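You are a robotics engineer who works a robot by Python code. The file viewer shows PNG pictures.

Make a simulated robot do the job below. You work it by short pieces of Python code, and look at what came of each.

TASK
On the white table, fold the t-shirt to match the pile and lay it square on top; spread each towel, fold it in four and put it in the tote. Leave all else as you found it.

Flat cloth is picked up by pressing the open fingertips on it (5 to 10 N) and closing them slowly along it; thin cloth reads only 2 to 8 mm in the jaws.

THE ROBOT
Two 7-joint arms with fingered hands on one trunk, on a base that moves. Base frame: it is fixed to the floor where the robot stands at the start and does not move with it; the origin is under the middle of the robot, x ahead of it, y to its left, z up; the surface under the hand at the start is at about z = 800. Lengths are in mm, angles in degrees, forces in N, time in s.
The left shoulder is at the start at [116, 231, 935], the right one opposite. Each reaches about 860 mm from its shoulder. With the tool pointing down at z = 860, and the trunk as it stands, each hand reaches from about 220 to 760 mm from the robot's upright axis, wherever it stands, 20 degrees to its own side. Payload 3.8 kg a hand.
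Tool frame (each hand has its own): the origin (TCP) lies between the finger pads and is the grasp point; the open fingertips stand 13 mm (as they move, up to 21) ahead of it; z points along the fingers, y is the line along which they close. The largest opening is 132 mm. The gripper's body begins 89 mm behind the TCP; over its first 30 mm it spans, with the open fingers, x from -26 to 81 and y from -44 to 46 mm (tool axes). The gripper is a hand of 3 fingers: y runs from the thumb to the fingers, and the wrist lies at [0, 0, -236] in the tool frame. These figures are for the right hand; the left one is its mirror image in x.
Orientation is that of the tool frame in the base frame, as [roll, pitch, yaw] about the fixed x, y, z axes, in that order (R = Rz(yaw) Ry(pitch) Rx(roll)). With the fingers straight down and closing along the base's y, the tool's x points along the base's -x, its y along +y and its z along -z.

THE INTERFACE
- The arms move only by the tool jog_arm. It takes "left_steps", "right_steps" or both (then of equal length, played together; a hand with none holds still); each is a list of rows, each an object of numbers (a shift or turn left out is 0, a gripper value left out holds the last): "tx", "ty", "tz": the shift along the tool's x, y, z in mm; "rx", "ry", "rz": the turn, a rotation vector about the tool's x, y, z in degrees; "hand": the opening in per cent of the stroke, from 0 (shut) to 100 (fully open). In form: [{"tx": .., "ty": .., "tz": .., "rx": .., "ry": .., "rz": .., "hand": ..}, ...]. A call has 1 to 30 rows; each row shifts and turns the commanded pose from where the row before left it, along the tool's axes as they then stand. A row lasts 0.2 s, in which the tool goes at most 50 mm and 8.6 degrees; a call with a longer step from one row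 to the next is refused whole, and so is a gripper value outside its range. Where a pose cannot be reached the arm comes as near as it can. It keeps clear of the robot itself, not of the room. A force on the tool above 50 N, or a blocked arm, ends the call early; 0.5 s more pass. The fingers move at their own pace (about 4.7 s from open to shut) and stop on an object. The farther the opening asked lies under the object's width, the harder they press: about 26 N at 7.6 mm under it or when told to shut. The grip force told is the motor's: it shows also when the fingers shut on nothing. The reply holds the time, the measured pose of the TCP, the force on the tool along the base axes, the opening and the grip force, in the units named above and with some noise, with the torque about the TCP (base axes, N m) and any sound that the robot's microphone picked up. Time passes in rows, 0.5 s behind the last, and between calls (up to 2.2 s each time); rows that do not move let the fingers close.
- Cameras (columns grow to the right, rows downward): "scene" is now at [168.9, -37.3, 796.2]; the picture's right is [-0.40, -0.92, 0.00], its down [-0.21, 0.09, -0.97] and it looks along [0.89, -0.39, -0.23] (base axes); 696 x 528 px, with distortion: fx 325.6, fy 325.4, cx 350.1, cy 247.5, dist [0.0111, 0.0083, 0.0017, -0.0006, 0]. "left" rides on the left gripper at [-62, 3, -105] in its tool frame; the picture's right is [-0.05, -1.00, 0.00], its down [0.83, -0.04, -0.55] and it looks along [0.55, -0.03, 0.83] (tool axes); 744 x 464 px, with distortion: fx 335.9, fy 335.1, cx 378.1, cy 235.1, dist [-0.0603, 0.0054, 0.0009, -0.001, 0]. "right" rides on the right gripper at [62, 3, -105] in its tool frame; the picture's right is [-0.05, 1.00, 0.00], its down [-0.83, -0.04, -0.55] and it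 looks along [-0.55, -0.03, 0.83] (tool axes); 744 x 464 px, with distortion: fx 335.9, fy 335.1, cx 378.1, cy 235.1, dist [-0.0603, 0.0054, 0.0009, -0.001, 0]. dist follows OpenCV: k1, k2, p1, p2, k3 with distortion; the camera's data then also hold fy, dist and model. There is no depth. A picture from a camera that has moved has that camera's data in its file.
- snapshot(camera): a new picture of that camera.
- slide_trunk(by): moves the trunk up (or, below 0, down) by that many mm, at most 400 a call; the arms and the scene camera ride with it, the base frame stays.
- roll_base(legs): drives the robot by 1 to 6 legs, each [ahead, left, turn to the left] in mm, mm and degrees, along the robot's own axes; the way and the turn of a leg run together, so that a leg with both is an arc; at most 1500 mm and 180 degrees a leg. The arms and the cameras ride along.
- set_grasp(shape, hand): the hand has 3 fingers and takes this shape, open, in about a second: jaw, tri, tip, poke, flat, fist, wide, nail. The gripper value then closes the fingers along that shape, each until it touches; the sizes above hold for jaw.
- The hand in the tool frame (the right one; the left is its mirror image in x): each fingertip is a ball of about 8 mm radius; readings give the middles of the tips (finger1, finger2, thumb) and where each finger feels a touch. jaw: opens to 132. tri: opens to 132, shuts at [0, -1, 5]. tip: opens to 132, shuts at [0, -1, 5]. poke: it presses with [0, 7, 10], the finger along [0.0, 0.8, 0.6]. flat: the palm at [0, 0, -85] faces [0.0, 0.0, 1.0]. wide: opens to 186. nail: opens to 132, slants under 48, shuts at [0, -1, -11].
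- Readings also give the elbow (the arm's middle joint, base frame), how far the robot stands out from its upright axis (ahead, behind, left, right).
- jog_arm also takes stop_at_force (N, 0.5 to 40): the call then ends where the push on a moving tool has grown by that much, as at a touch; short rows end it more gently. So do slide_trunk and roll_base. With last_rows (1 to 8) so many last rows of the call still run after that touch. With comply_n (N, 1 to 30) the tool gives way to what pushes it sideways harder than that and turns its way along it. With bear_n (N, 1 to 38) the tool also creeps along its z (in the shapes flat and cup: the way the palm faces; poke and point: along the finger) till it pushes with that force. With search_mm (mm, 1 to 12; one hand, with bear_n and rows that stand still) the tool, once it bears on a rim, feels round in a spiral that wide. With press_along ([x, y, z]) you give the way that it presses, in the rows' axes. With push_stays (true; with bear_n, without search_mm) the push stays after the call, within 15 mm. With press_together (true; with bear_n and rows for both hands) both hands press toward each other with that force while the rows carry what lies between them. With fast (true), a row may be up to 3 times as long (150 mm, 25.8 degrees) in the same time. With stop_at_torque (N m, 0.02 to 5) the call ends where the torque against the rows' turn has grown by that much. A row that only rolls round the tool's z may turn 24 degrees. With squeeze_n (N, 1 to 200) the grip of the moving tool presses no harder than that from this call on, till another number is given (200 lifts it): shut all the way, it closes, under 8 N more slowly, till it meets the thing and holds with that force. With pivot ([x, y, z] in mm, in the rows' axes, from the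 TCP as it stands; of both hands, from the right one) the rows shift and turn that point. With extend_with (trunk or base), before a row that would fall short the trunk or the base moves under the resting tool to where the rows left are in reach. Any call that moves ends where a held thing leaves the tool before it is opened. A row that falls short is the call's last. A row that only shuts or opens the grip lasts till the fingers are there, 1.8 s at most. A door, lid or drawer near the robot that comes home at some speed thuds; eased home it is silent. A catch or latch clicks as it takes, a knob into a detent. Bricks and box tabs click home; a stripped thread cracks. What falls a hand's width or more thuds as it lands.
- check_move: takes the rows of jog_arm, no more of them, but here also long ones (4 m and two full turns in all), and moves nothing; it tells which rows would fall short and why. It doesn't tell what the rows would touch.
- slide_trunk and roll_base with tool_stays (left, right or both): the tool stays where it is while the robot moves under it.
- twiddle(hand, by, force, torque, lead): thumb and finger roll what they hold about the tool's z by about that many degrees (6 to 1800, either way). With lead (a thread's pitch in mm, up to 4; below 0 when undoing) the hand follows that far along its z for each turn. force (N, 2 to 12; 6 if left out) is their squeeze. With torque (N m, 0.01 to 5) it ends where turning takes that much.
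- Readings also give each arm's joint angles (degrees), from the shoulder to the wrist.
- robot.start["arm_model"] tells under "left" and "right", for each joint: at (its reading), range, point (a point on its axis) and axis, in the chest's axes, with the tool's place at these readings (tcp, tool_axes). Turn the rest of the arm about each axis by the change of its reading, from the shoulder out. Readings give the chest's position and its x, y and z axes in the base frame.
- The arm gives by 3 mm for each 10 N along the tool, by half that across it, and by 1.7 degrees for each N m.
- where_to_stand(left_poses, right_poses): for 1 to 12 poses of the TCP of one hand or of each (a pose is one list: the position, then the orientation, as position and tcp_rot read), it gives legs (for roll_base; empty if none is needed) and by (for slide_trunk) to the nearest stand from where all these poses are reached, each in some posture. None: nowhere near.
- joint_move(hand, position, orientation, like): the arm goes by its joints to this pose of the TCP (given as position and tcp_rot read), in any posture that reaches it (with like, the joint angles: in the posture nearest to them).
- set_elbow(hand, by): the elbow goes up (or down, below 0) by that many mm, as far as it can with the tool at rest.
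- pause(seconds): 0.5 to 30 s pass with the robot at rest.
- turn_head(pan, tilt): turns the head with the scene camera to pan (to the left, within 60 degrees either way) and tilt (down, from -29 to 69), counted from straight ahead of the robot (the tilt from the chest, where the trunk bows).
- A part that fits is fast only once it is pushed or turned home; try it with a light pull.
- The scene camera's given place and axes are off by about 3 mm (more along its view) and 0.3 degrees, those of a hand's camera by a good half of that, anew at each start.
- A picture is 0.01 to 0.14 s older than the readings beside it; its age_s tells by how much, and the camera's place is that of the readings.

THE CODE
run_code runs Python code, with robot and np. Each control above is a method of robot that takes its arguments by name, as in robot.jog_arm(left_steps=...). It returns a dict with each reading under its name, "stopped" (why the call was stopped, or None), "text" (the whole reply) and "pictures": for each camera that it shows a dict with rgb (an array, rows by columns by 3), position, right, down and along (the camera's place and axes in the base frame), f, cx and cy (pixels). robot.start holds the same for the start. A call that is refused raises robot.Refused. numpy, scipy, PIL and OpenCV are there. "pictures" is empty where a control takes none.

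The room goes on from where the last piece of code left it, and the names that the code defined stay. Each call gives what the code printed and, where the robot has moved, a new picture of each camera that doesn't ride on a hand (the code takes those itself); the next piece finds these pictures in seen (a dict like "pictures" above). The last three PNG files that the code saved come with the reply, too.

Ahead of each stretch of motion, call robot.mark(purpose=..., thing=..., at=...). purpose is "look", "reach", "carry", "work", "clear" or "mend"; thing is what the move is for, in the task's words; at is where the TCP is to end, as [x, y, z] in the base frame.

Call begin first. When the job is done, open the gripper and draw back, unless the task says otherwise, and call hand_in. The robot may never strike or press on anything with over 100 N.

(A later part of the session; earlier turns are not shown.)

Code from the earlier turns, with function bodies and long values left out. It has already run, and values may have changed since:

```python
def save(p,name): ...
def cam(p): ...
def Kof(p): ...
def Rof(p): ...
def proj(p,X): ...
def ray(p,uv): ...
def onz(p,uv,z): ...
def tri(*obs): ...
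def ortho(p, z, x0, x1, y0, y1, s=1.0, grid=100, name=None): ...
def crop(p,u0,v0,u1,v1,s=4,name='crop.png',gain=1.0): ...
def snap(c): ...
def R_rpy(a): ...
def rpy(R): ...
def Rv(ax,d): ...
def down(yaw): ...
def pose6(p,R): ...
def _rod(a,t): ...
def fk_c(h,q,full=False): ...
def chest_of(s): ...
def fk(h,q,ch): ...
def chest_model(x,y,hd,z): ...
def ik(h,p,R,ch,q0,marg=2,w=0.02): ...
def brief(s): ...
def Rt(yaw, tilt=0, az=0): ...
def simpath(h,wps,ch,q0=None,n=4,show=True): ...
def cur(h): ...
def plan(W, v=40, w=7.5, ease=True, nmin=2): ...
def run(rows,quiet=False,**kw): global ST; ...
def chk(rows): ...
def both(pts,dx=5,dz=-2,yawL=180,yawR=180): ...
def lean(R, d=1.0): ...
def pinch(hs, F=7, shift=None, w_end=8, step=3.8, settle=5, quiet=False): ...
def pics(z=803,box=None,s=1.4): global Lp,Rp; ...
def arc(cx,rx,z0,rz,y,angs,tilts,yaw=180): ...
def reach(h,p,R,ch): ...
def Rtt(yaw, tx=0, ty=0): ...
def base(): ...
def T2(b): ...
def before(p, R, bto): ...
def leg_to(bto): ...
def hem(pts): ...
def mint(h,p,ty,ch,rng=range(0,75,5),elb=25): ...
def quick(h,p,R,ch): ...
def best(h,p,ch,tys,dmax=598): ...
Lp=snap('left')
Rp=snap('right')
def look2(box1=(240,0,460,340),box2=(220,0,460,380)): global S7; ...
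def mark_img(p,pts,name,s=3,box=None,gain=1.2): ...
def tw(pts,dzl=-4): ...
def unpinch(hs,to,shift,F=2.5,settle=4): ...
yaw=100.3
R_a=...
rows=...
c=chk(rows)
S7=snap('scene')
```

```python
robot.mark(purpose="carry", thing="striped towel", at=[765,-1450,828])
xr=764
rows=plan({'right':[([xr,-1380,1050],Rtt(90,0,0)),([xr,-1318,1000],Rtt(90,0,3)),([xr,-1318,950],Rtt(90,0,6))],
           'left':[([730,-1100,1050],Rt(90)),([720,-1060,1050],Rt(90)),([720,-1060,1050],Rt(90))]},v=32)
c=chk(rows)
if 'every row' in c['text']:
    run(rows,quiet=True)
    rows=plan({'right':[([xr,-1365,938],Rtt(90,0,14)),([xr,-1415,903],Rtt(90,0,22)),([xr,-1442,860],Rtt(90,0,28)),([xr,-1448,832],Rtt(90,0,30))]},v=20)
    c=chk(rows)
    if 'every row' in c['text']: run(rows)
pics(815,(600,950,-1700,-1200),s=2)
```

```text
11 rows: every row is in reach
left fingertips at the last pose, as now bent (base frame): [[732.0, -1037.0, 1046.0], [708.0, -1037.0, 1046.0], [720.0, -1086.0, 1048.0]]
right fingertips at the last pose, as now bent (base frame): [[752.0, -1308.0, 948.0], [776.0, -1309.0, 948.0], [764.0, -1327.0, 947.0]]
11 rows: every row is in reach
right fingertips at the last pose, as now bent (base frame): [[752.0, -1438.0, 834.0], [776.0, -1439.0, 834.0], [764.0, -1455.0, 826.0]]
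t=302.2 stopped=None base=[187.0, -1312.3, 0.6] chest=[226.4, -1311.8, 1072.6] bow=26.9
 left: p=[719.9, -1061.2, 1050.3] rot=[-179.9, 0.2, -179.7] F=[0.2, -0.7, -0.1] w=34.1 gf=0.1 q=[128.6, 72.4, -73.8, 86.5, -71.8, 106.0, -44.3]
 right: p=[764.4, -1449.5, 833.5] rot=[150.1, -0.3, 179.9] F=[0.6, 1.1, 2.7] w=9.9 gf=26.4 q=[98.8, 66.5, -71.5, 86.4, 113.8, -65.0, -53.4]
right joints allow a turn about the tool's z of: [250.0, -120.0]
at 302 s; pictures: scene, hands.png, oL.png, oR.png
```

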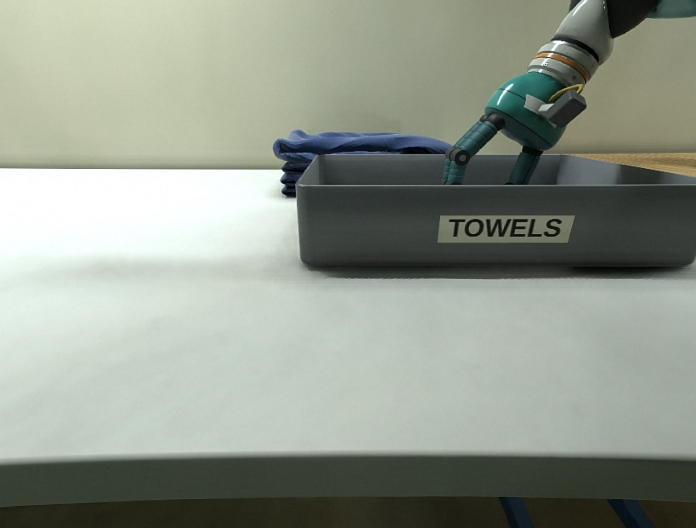

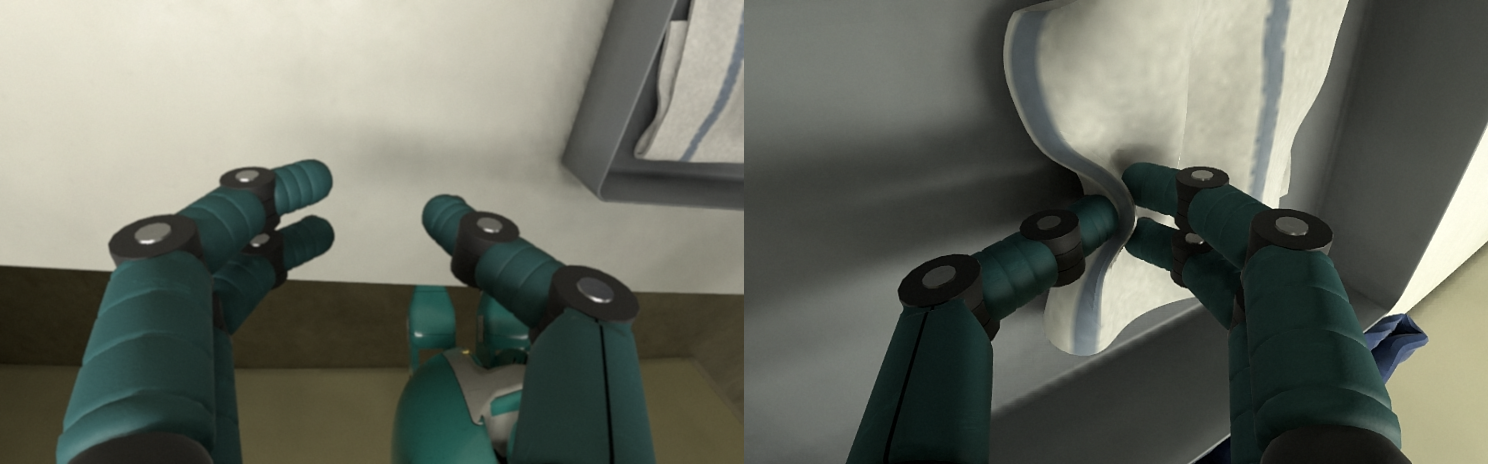

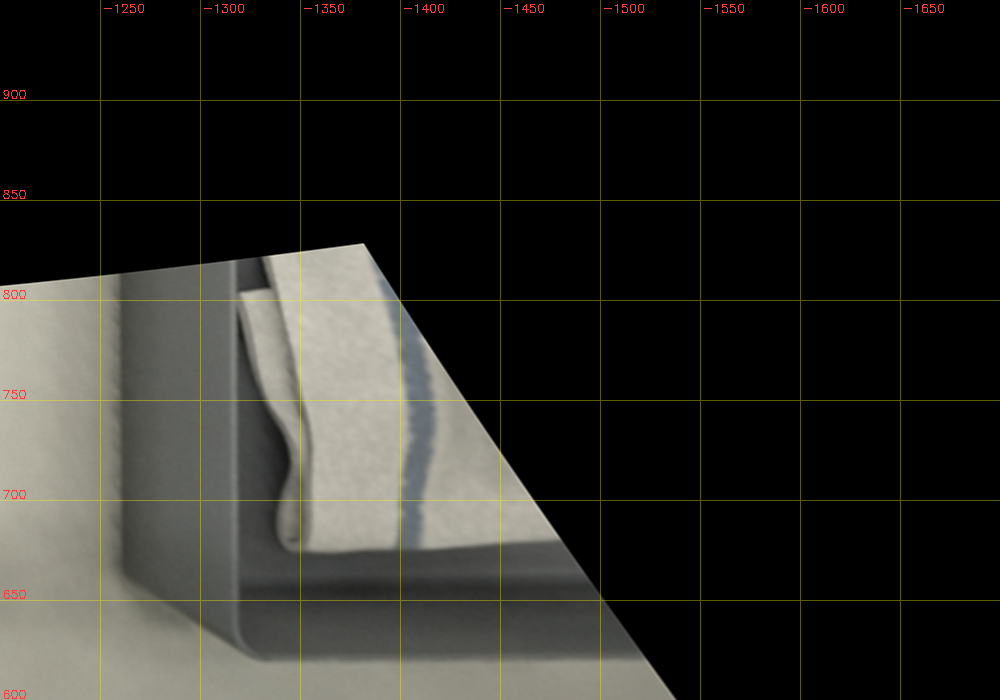

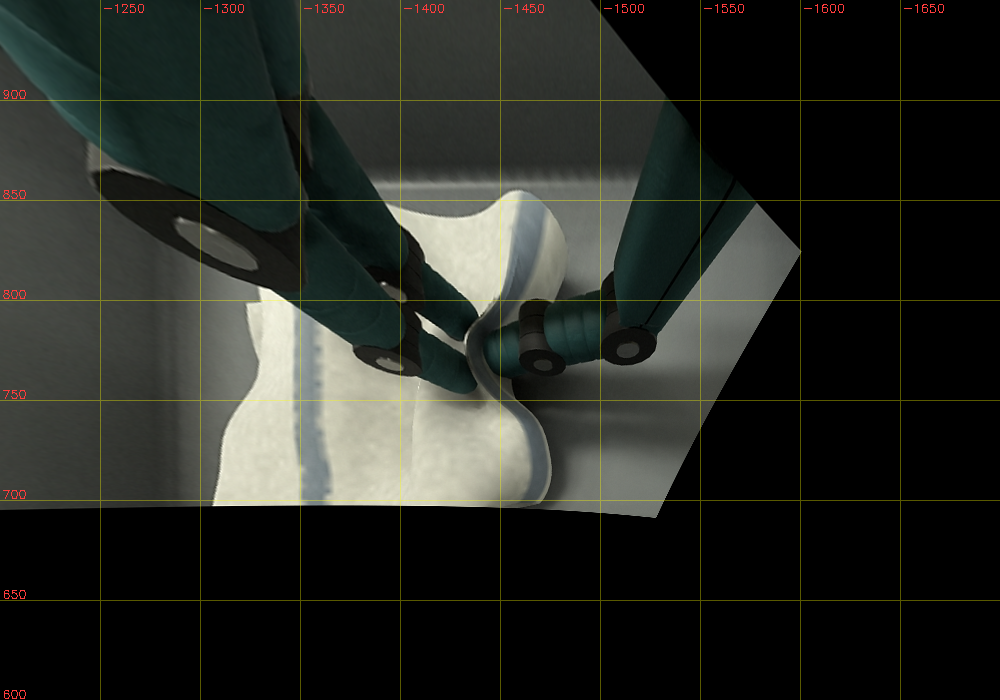

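```python
robot.mark(purpose="clear", thing="striped towel", at=[740,-1400,1000])
run({'right':[{'hand':24.,'tz':-4},{'tz':-3},{},{}]},quiet=True)
rows=plan({'right':[([xr,-1482,842],Rtt(90,0,22)),([xr,-1495,880],Rtt(90,0,14)),([720,-1430,1000],Rtt(90,0,3))]},v=22)
c=chk(rows)
if 'every row' in c['text']: run(rows)
pics(820,(600,950,-1700,-1200),s=2)
```

```text
12 rows: every row is in reach
right fingertips at the last pose, as now bent (base frame): [[708.0, -1406.0, 996.0], [732.0, -1406.0, 996.0], [720.0, -1455.0, 995.0]]
t=306.1 stopped=None base=[187.0, -1312.3, 0.6] chest=[226.3, -1311.7, 1072.9] bow=26.9
 left: p=[719.9, -1061.2, 1050.4] rot=[-179.9, 0.2, -179.7] F=[0.0, -0.6, 0.0] w=34.1 gf=0.1 q=[128.5, 72.3, -73.8, 86.5, -71.8, 106.0, -44.3]
 right: p=[719.6, -1429.7, 1000.4] rot=[176.8, 0.2, 180.0] F=[0.3, 0.4, 0.3] w=33.1 gf=0.0 q=[127.9, 60.2, -76.8, 90.2, 109.1, -95.2, -29.6]
right joints allow a turn about the tool's z of: [210.0, -140.0]
at 306 s; pictures: scene, hands.png, oL.png, oR.png
```

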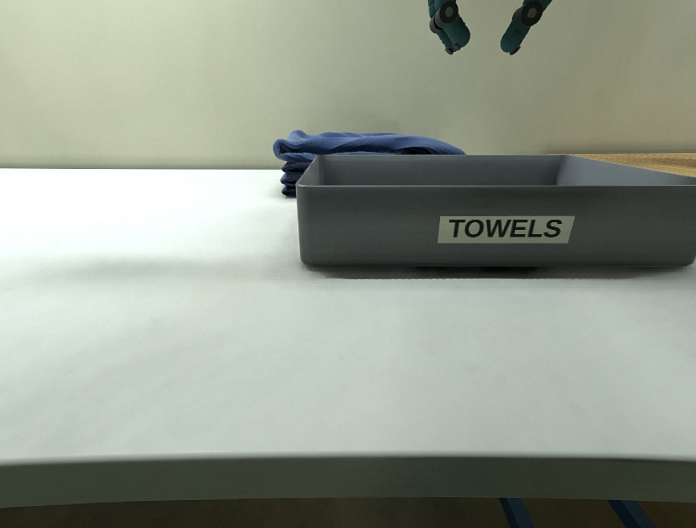

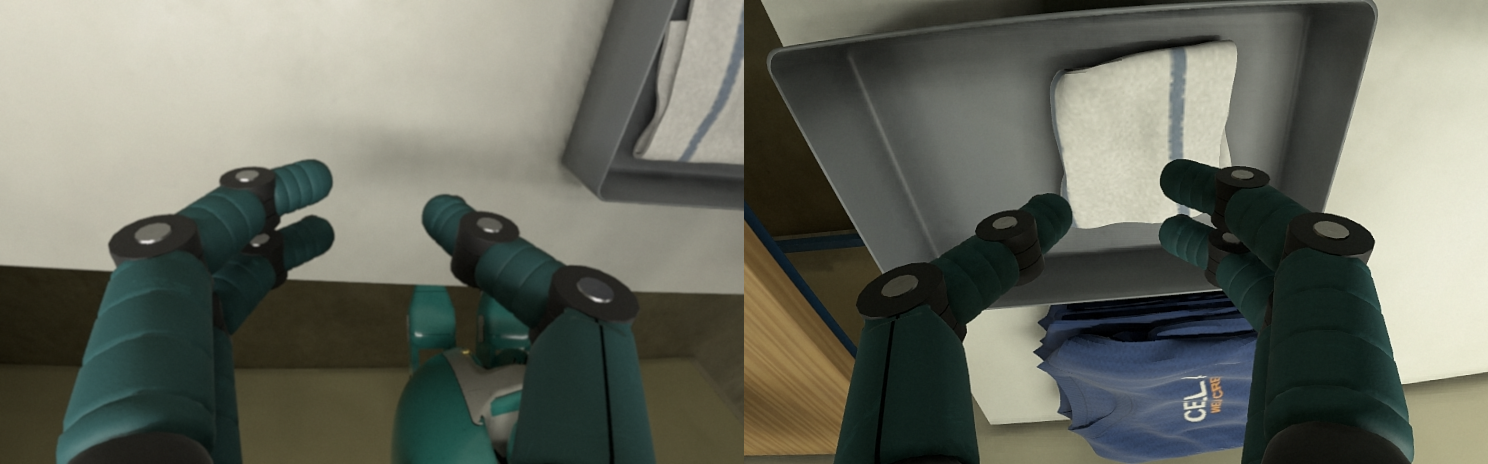

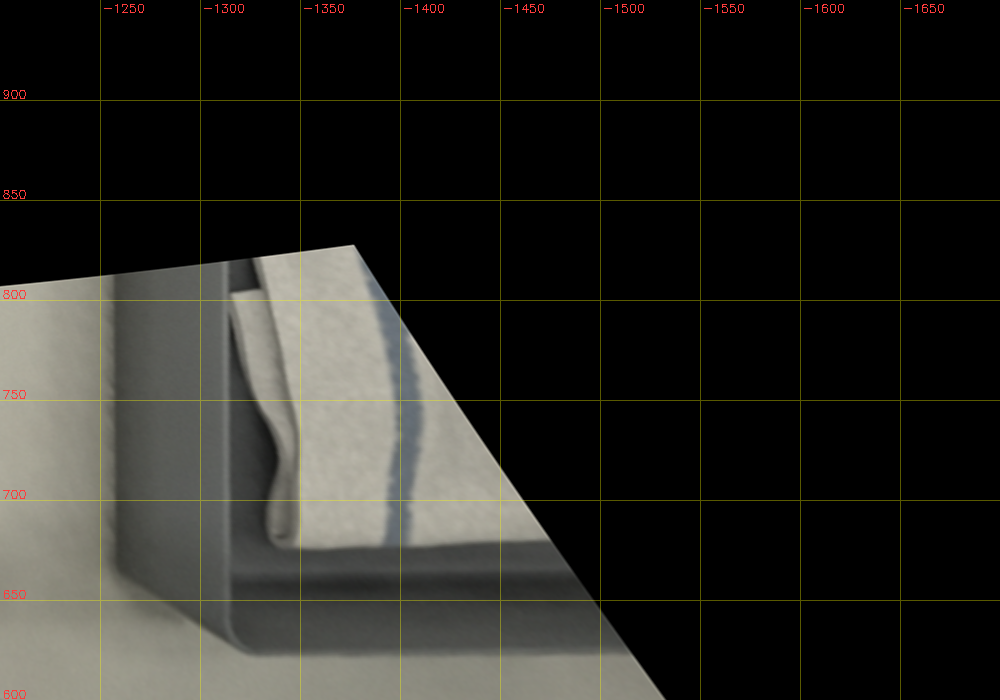

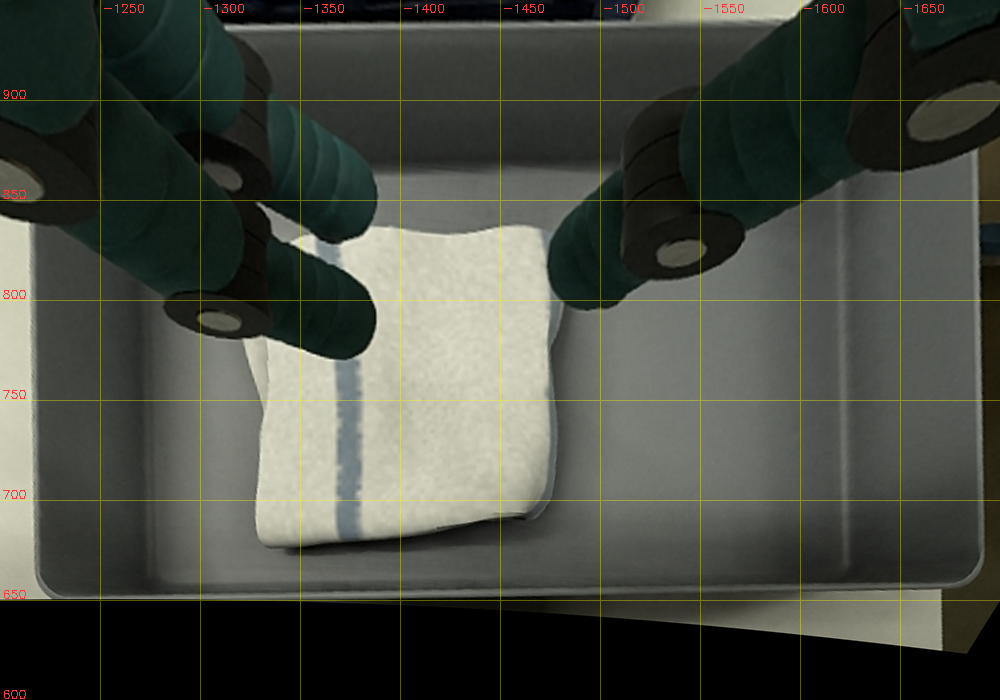

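```python
robot.mark(purpose="reach", thing="green towel", at=[720,5,818])
B=(200,90,0)
pl,Rl=before([800,205,1000],Rt(180),B);pr,Rr=before([720,-15,1000],Rt(160),B)
rows=plan({'left':[(pl,Rl,26)],'right':[(pr,Rr,26)]})
c=chk(rows)
if 'every row' in c['text']:
    run(rows,quiet=True)
    ST=robot.roll_base(legs=[leg_to(B)]);brief(ST)
    pics(806,(560,900,-80,300),s=2.6)
```

```text
14 rows: every row is in reach
left fingertips at the last pose, as now bent (base frame): [[761.0, -1179.0, 995.0], [761.0, -1203.0, 995.0], [810.0, -1191.0, 996.0]]
right fingertips at the last pose, as now bent (base frame): [[682.0, -1416.0, 995.0], [690.0, -1393.0, 995.0], [732.0, -1420.0, 996.0]]
t=321.8 stopped=None base=[189.8, 80.5, 0.5] chest=[231.4, 80.2, 1073.6] bow=26.8
 left: p=[789.8, 201.2, 999.5] rot=[179.8, 0.1, -89.6] F=[-0.1, -0.6, 0.0] w=35.5 gf=0.0 q=[131.7, 48.9, -85.0, 67.5, -71.3, 96.5, 47.3]
 right: p=[713.7, -20.0, 999.7] rot=[179.7, -0.1, -109.5] F=[0.3, 0.6, 0.1] w=34.7 gf=0.0 q=[125.0, 55.7, -70.9, 90.4, 105.5, -100.9, -95.1]
at 322 s; pictures: scene, hands.png, oL.png, oR.png
```

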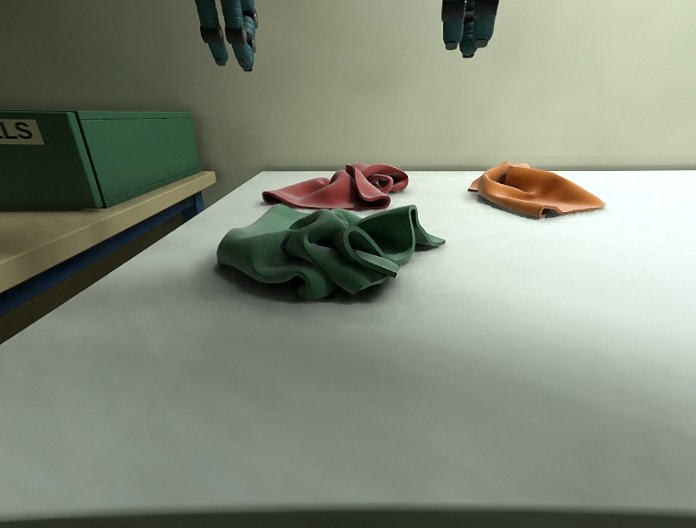

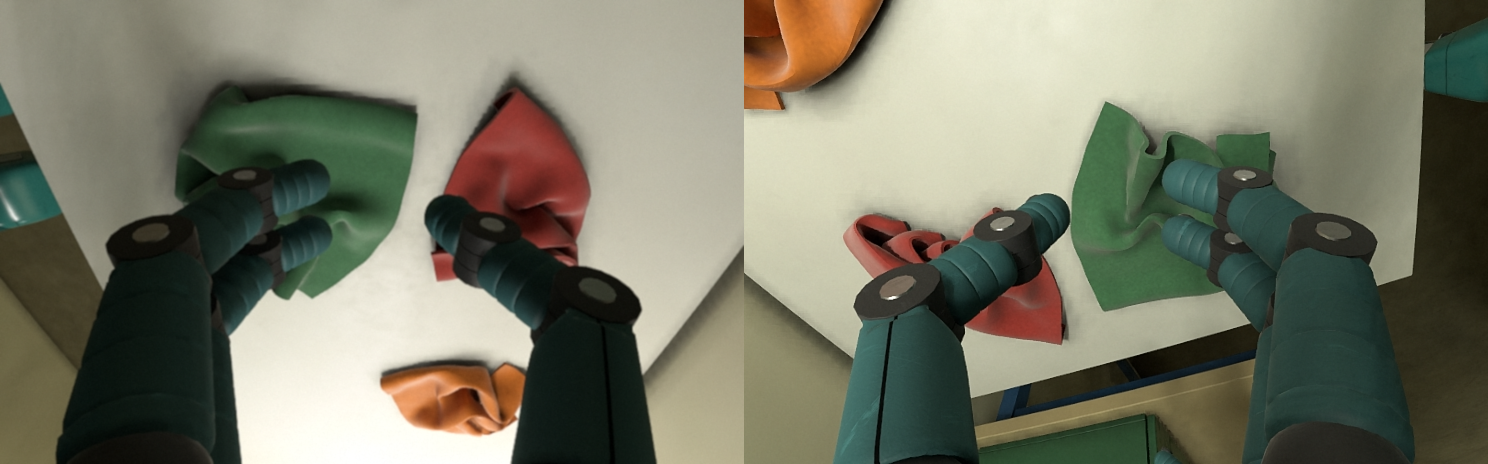

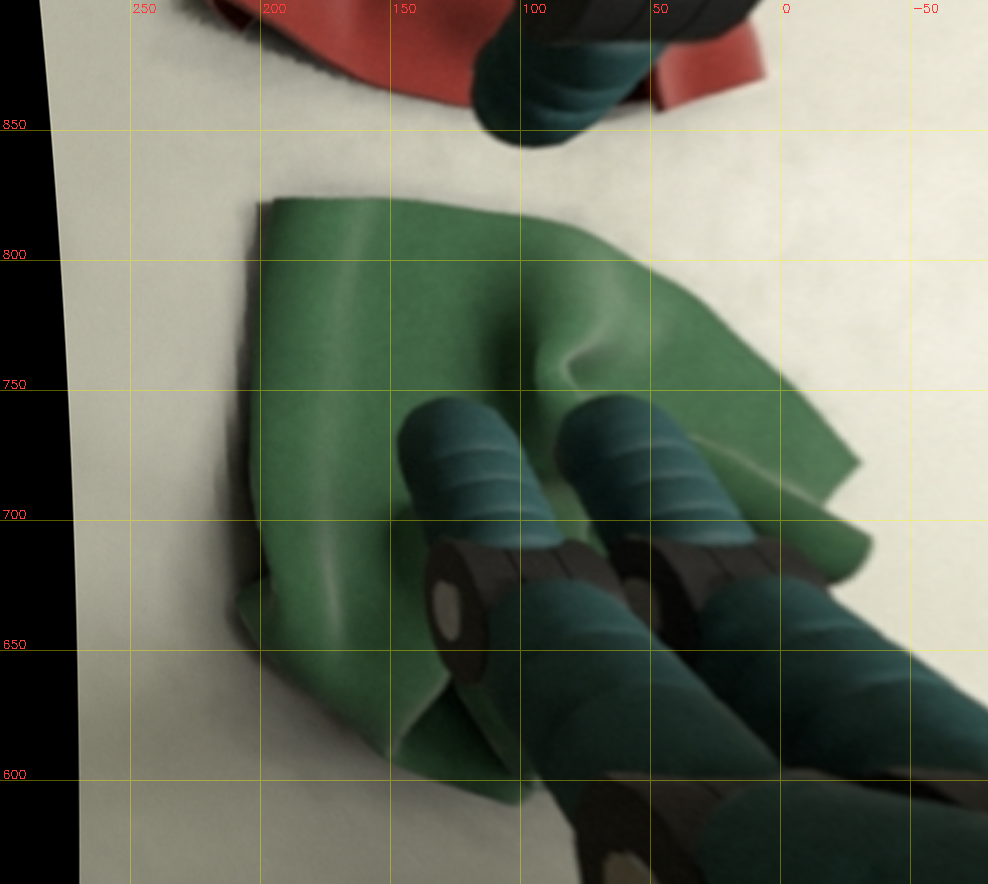

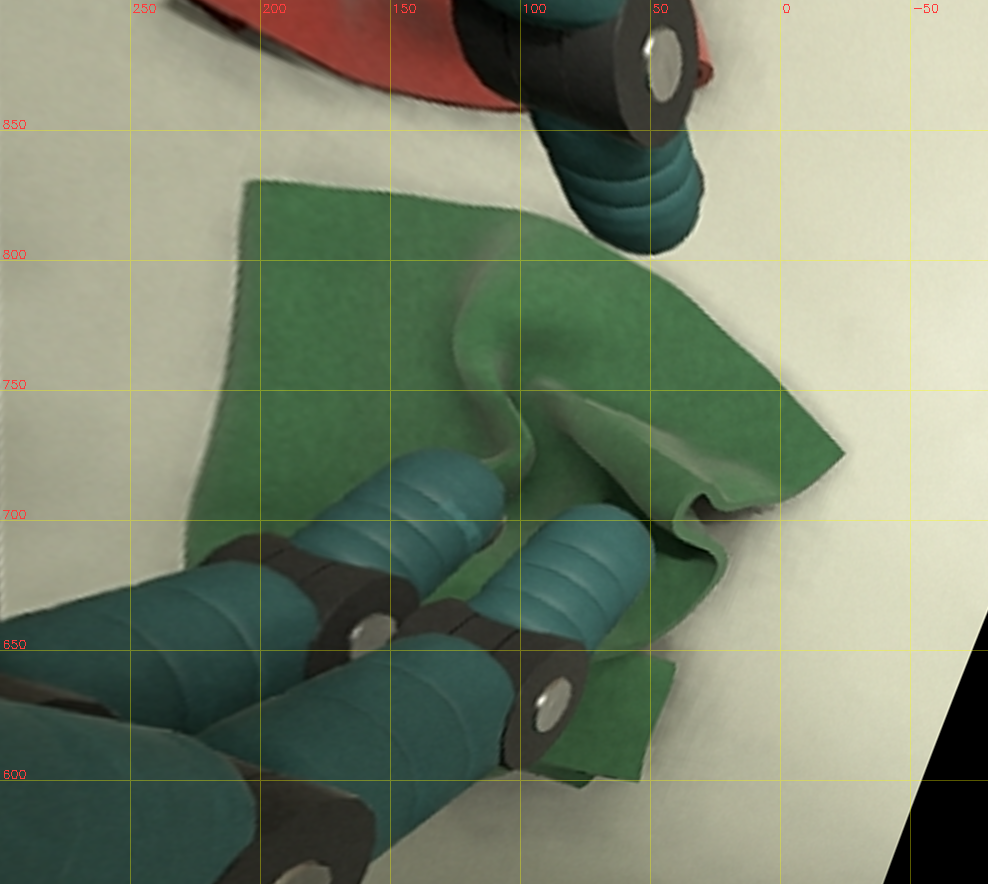

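```python
print(tri((Lp,(417,113)),(Rp,(360,310))),tri((Lp,(312,297)),(Rp,(362,101))))
Rl=lean(Rt(92),.7);Rr=lean(Rt(49),.7)
rows=plan({'left':[([804,163,880],Rl),([804,163,826],Rl)],'right':[([736,10,880],Rr),([736,10,824],Rr)]},v=30,w=8)
c=chk(rows)
if 'every row' in c['text']:
    run(rows)
pics(806,(640,900,-80,260),s=2.6)
```

```text
(array([823.7, 196.2, 814.1]), [1.53005433868048, 1.046664568979079]) (array([723.9, -25.4, 810.2]), [0.39653410837433906, 0.5494553468313637])
17 rows: every row is in reach
left fingertips at the last pose, as now bent (base frame): [[815.0, 188.0, 821.0], [791.0, 188.0, 821.0], [805.0, 137.0, 822.0]]
right fingertips at the last pose, as now bent (base frame): [[743.0, 37.0, 819.0], [761.0, 21.0, 819.0], [719.0, -9.0, 820.0]]
t=325.7 stopped=None base=[189.8, 80.5, 0.5] chest=[231.7, 80.5, 1072.6] bow=26.9
 left: p=[804.2, 163.3, 826.1] rot=[179.2, 0.0, -177.9] F=[-0.1, -0.8, 0.1] w=35.5 gf=0.1 q=[115.0, 39.7, -83.3, 66.5, -84.2, 84.1, -37.1]
 right: p=[735.9, 10.4, 823.6] rot=[179.3, -0.1, 139.1] F=[0.6, 0.8, 0.2] w=34.7 gf=0.1 q=[115.4, 48.6, -85.5, 89.7, 95.8, -79.5, 17.2]
left joints allow a turn about the tool's z of: [130.0, -210.0] | right joints allow a turn about the tool's z of: [150.0, -190.0]
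at 326 s; pictures: scene, hands.png, oL.png, oR.png
```

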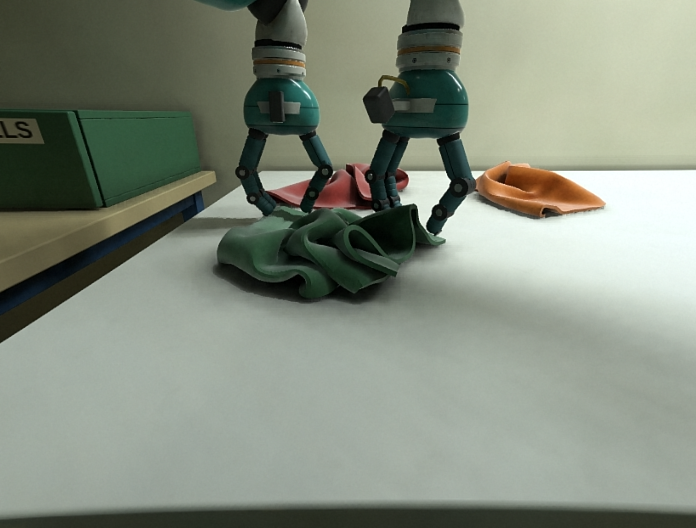

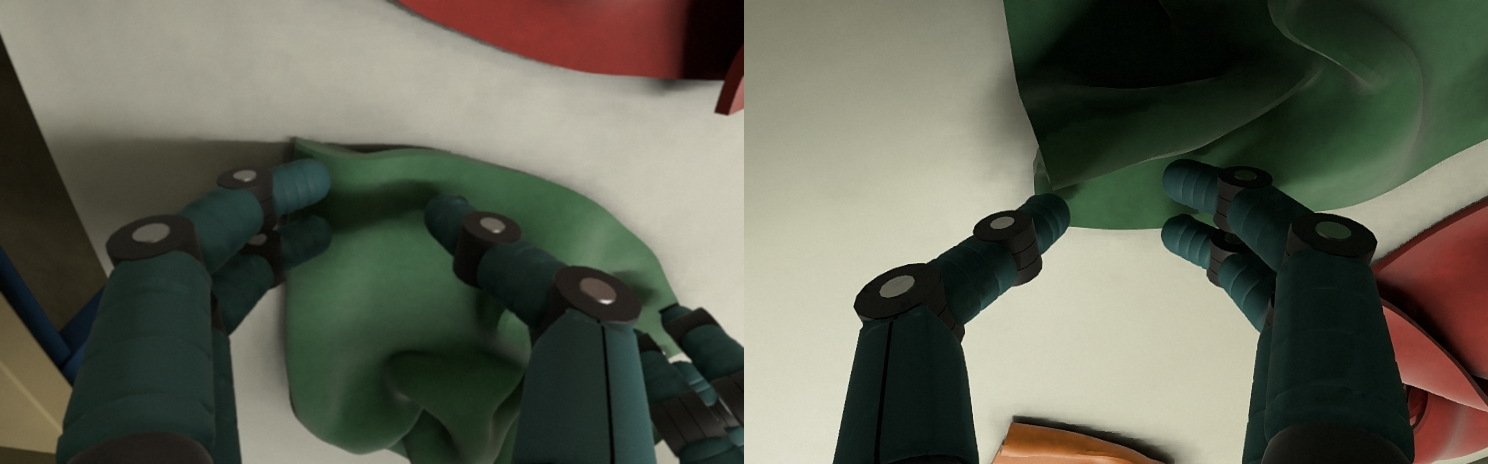

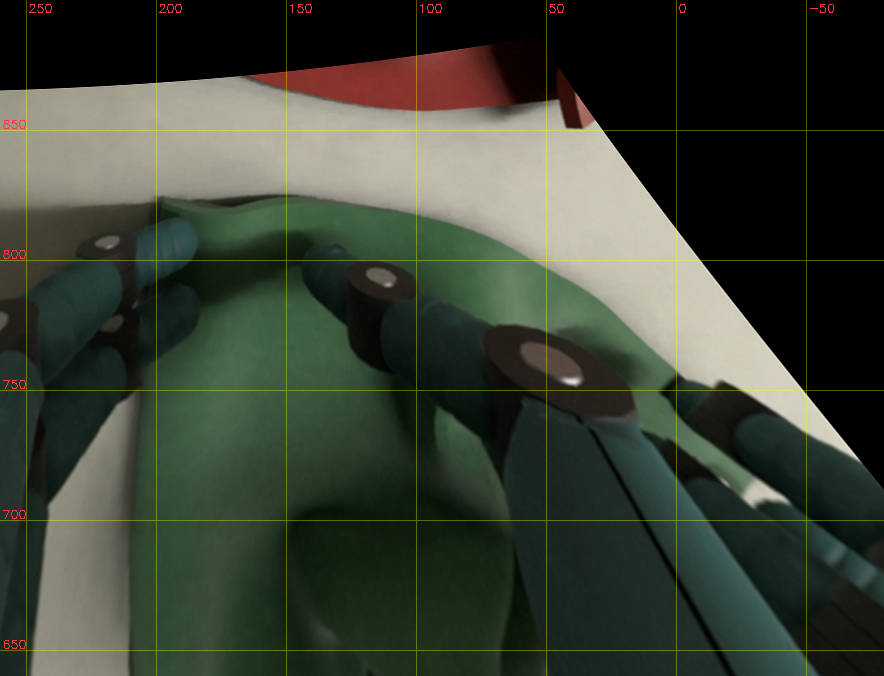

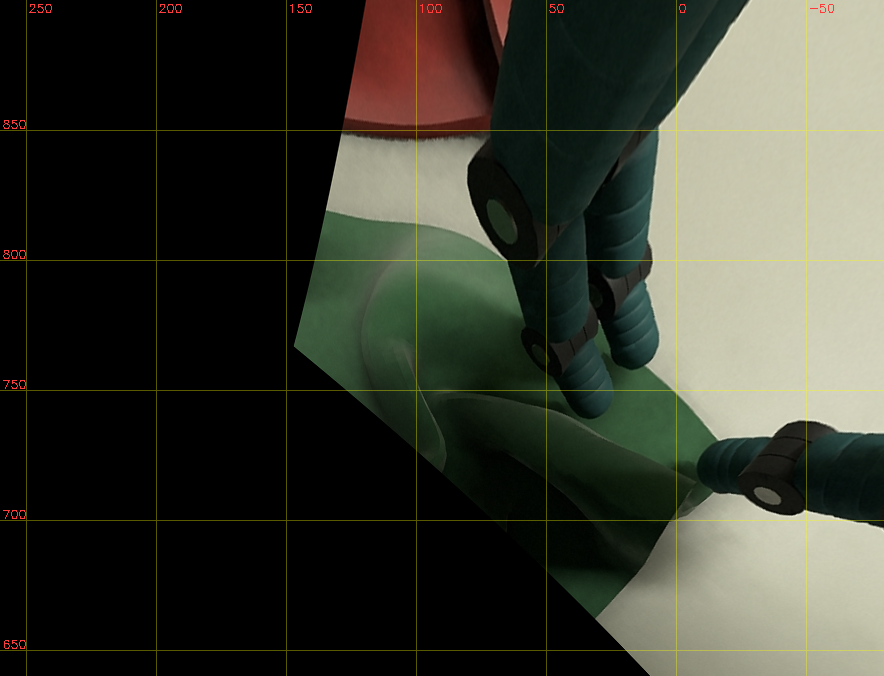

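```python
robot.mark(purpose="work", thing="green towel", at=[760,0,1130])
pinch(['left','right'],F=7,shift={'left':0,'right':1})
pl=cur('left')[0];pr=cur('right')[0]
rows=plan({'left':[(pl+[-2,0,50],None),([780,170,980],Rtt(90,3,-8)),([760,172,1135],Rtt(90,10,-15))],
           'right':[(pr+[0,0,52],None),([752,8,980],Rtt(75,3,8)),([760,0,1135],Rtt(90,10,15))]},v=30)
c=chk(rows)
if 'every row' in c['text']: run(rows)
ST=robot.turn_head(pan=0,tilt=8)
look2((200,20,520,340),(200,0,520,340))
```

```text
pressed [([804.6, 163.2, 819.7], [0.4, -0.2, 7.5], [0.23, 0.01, -0.04]), ([736.0, 10.6, 813.7], [1.0, 0.2, 6.2], [-0.12, 0.06, 0.0])]
t=329.5 stopped=None base=[189.8, 80.5, 0.5] chest=[230.3, 80.5, 1072.8] bow=26.9
 left: p=[804.1, 162.9, 817.9] rot=[179.2, 0.2, -177.9] F=[0.2, 0.5, 7.8] w=12.3 gf=26.5 q=[114.3, 39.3, -83.5, 66.3, -84.7, 83.2, -37.0]
 right: p=[744.2, 20.7, 811.3] rot=[179.1, 0.0, 139.1] F=[-1.0, -0.3, 7.1] w=10.9 gf=26.1 q=[114.3, 45.8, -85.5, 86.1, 94.7, -78.9, 16.3]
left joints allow a turn about the tool's z of: [130.0, -210.0] | right joints allow a turn about the tool's z of: [160.0, -180.0]
12 rows: every row is in reach
left fingertips at the last pose, as now bent (base frame): [[773.0, 184.0, 1128.0], [750.0, 181.0, 1124.0], [761.0, 166.0, 1133.0]]
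right fingertips at the last pose, as now bent (base frame): [[750.0, 9.0, 1128.0], [774.0, 8.0, 1132.0], [762.0, -5.0, 1130.0]]
t=332.3 stopped=None base=[189.9, 80.5, 0.5] chest=[231.3, 80.7, 1073.7] bow=26.8
 left: p=[761.1, 173.3, 1131.3] rot=[-164.6, 9.5, -177.5] F=[-0.2, -1.0, -0.3] w=11.4 gf=26.1 q=[135.2, 56.8, -67.7, 75.5, -70.4, 96.7, -34.3]
 right: p=[761.6, 0.2, 1131.1] rot=[165.0, 9.4, 177.3] F=[0.8, 1.5, 0.7] w=7.4 gf=26.3 q=[135.1, 56.5, -67.3, 76.0, 108.8, -97.1, -32.2]
left joints allow a turn about the tool's z of: [140.0, -210.0] | right joints allow a turn about the tool's z of: [210.0, -140.0]
at 336 s; pictures: scene, hands.png, crop.png
```

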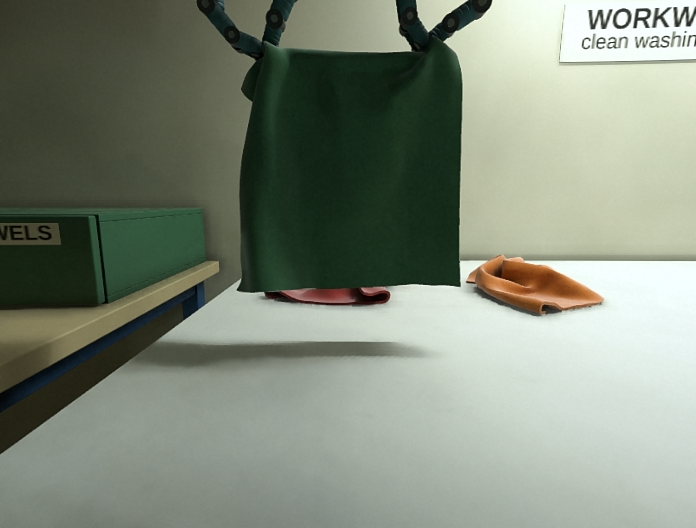

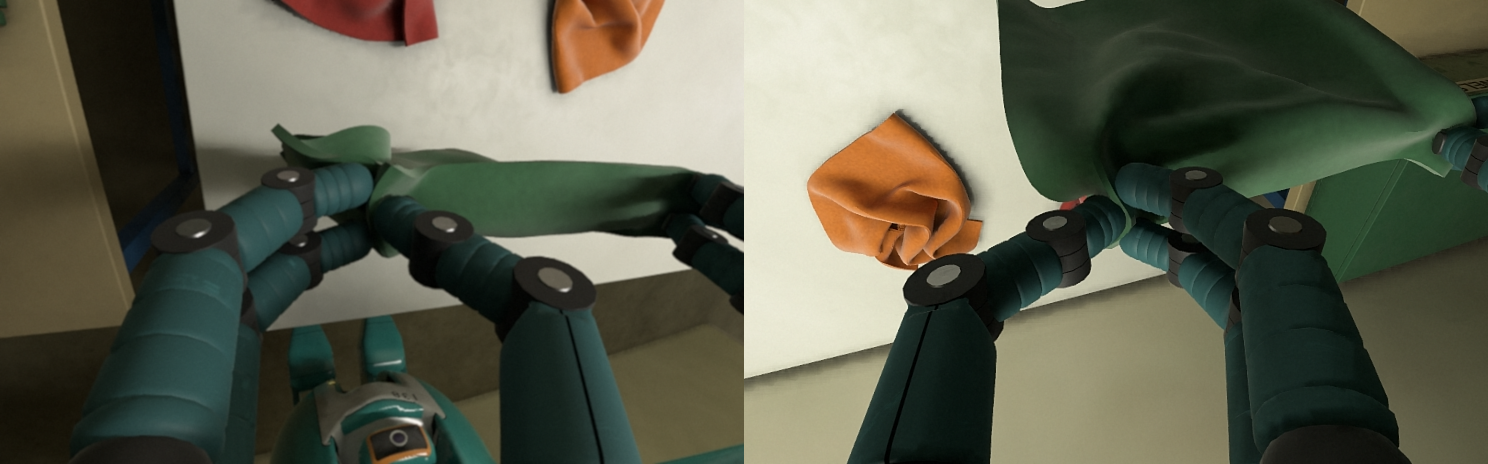

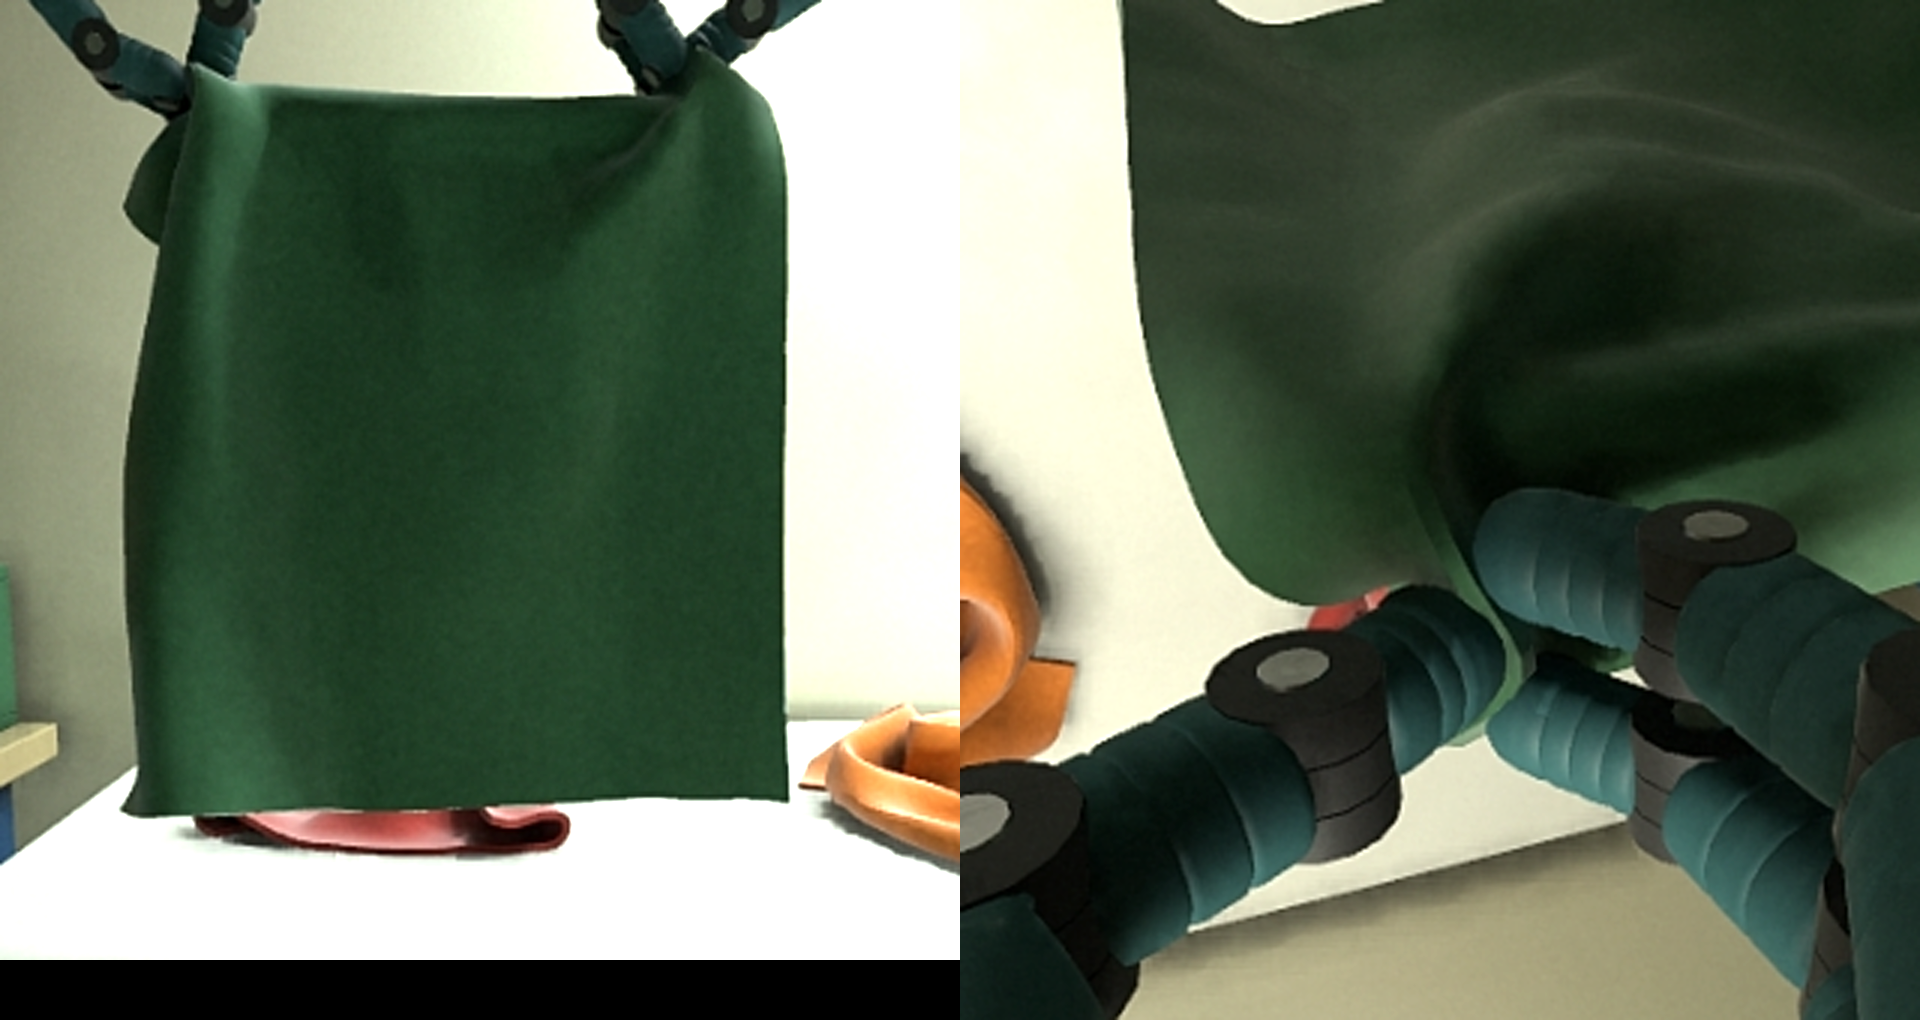

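```python
robot.mark(purpose="carry", thing="green towel", at=[745,-880,1131])
ST=robot.roll_base(legs=[leg_to((175,-800,0))]);brief(ST)
robot.mark(purpose="mend", thing="green towel", at=[720,-740,1000])
pl=cur('left')[0];pr=cur('right')[0]
rows=plan({'right':[([725,-850,1190],Rtt(90,12,22)),([712,-830,1232],Rtt(90,12,32))],
           'left':[([735,-715,1100],Rtt(90,6,-35)),([715,-735,1095],Rtt(90,0,-55))]},v=25)
c=chk(rows)
if 'every row' in c['text']: run(rows)
look2((200,20,520,340),(200,0,520,340))
```

```text
t=344.0 stopped=None base=[177.1, -801.1, -0.2] chest=[214.8, -803.3, 1073.8] bow=26.8
 left: p=[745.6, -719.2, 1131.2] rot=[-164.7, 9.5, -178.4] F=[0.0, -1.2, -0.4] w=11.4 gf=25.9 q=[135.1, 56.7, -67.7, 75.6, -70.5, 96.7, -34.2]
 right: p=[743.6, -892.0, 1131.2] rot=[165.0, 9.4, 176.4] F=[0.9, 0.9, 0.8] w=6.7 gf=25.7 q=[135.1, 56.5, -67.3, 76.0, 108.8, -97.1, -32.1]

7 rows: every row is in reach
left fingertips at the last pose, as now bent (base frame): [[727.0, -731.0, 1085.0], [703.0, -731.0, 1086.0], [715.0, -739.0, 1101.0]]
right fingertips at the last pose, as now bent (base frame): [[701.0, -818.0, 1231.0], [725.0, -821.0, 1235.0], [712.0, -833.0, 1229.0]]
t=346.3 stopped=None base=[177.1, -800.9, -0.2] chest=[215.2, -802.5, 1074.3] bow=26.8
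 left: p=[715.8, -734.0, 1095.0] rot=[-124.8, 0.2, -179.9] F=[-0.1, -1.2, 0.1] w=9.9 gf=26.0 q=[106.5, 70.8, -50.9, 90.9, -46.9, 68.7, -43.1]
 right: p=[712.6, -828.6, 1231.2] rot=[147.4, 10.2, 173.8] F=[1.0, 1.1, 1.2] w=6.6 gf=26.1 q=[139.8, 55.1, -59.5, 73.1, 115.6, -91.5, -25.4]
left joints allow a turn about the tool's z of: [140.0, -260.0] | right joints allow a turn about the tool's z of: [210.0, -150.0]
at 348 s; pictures: scene, hands.png, crop.png
```

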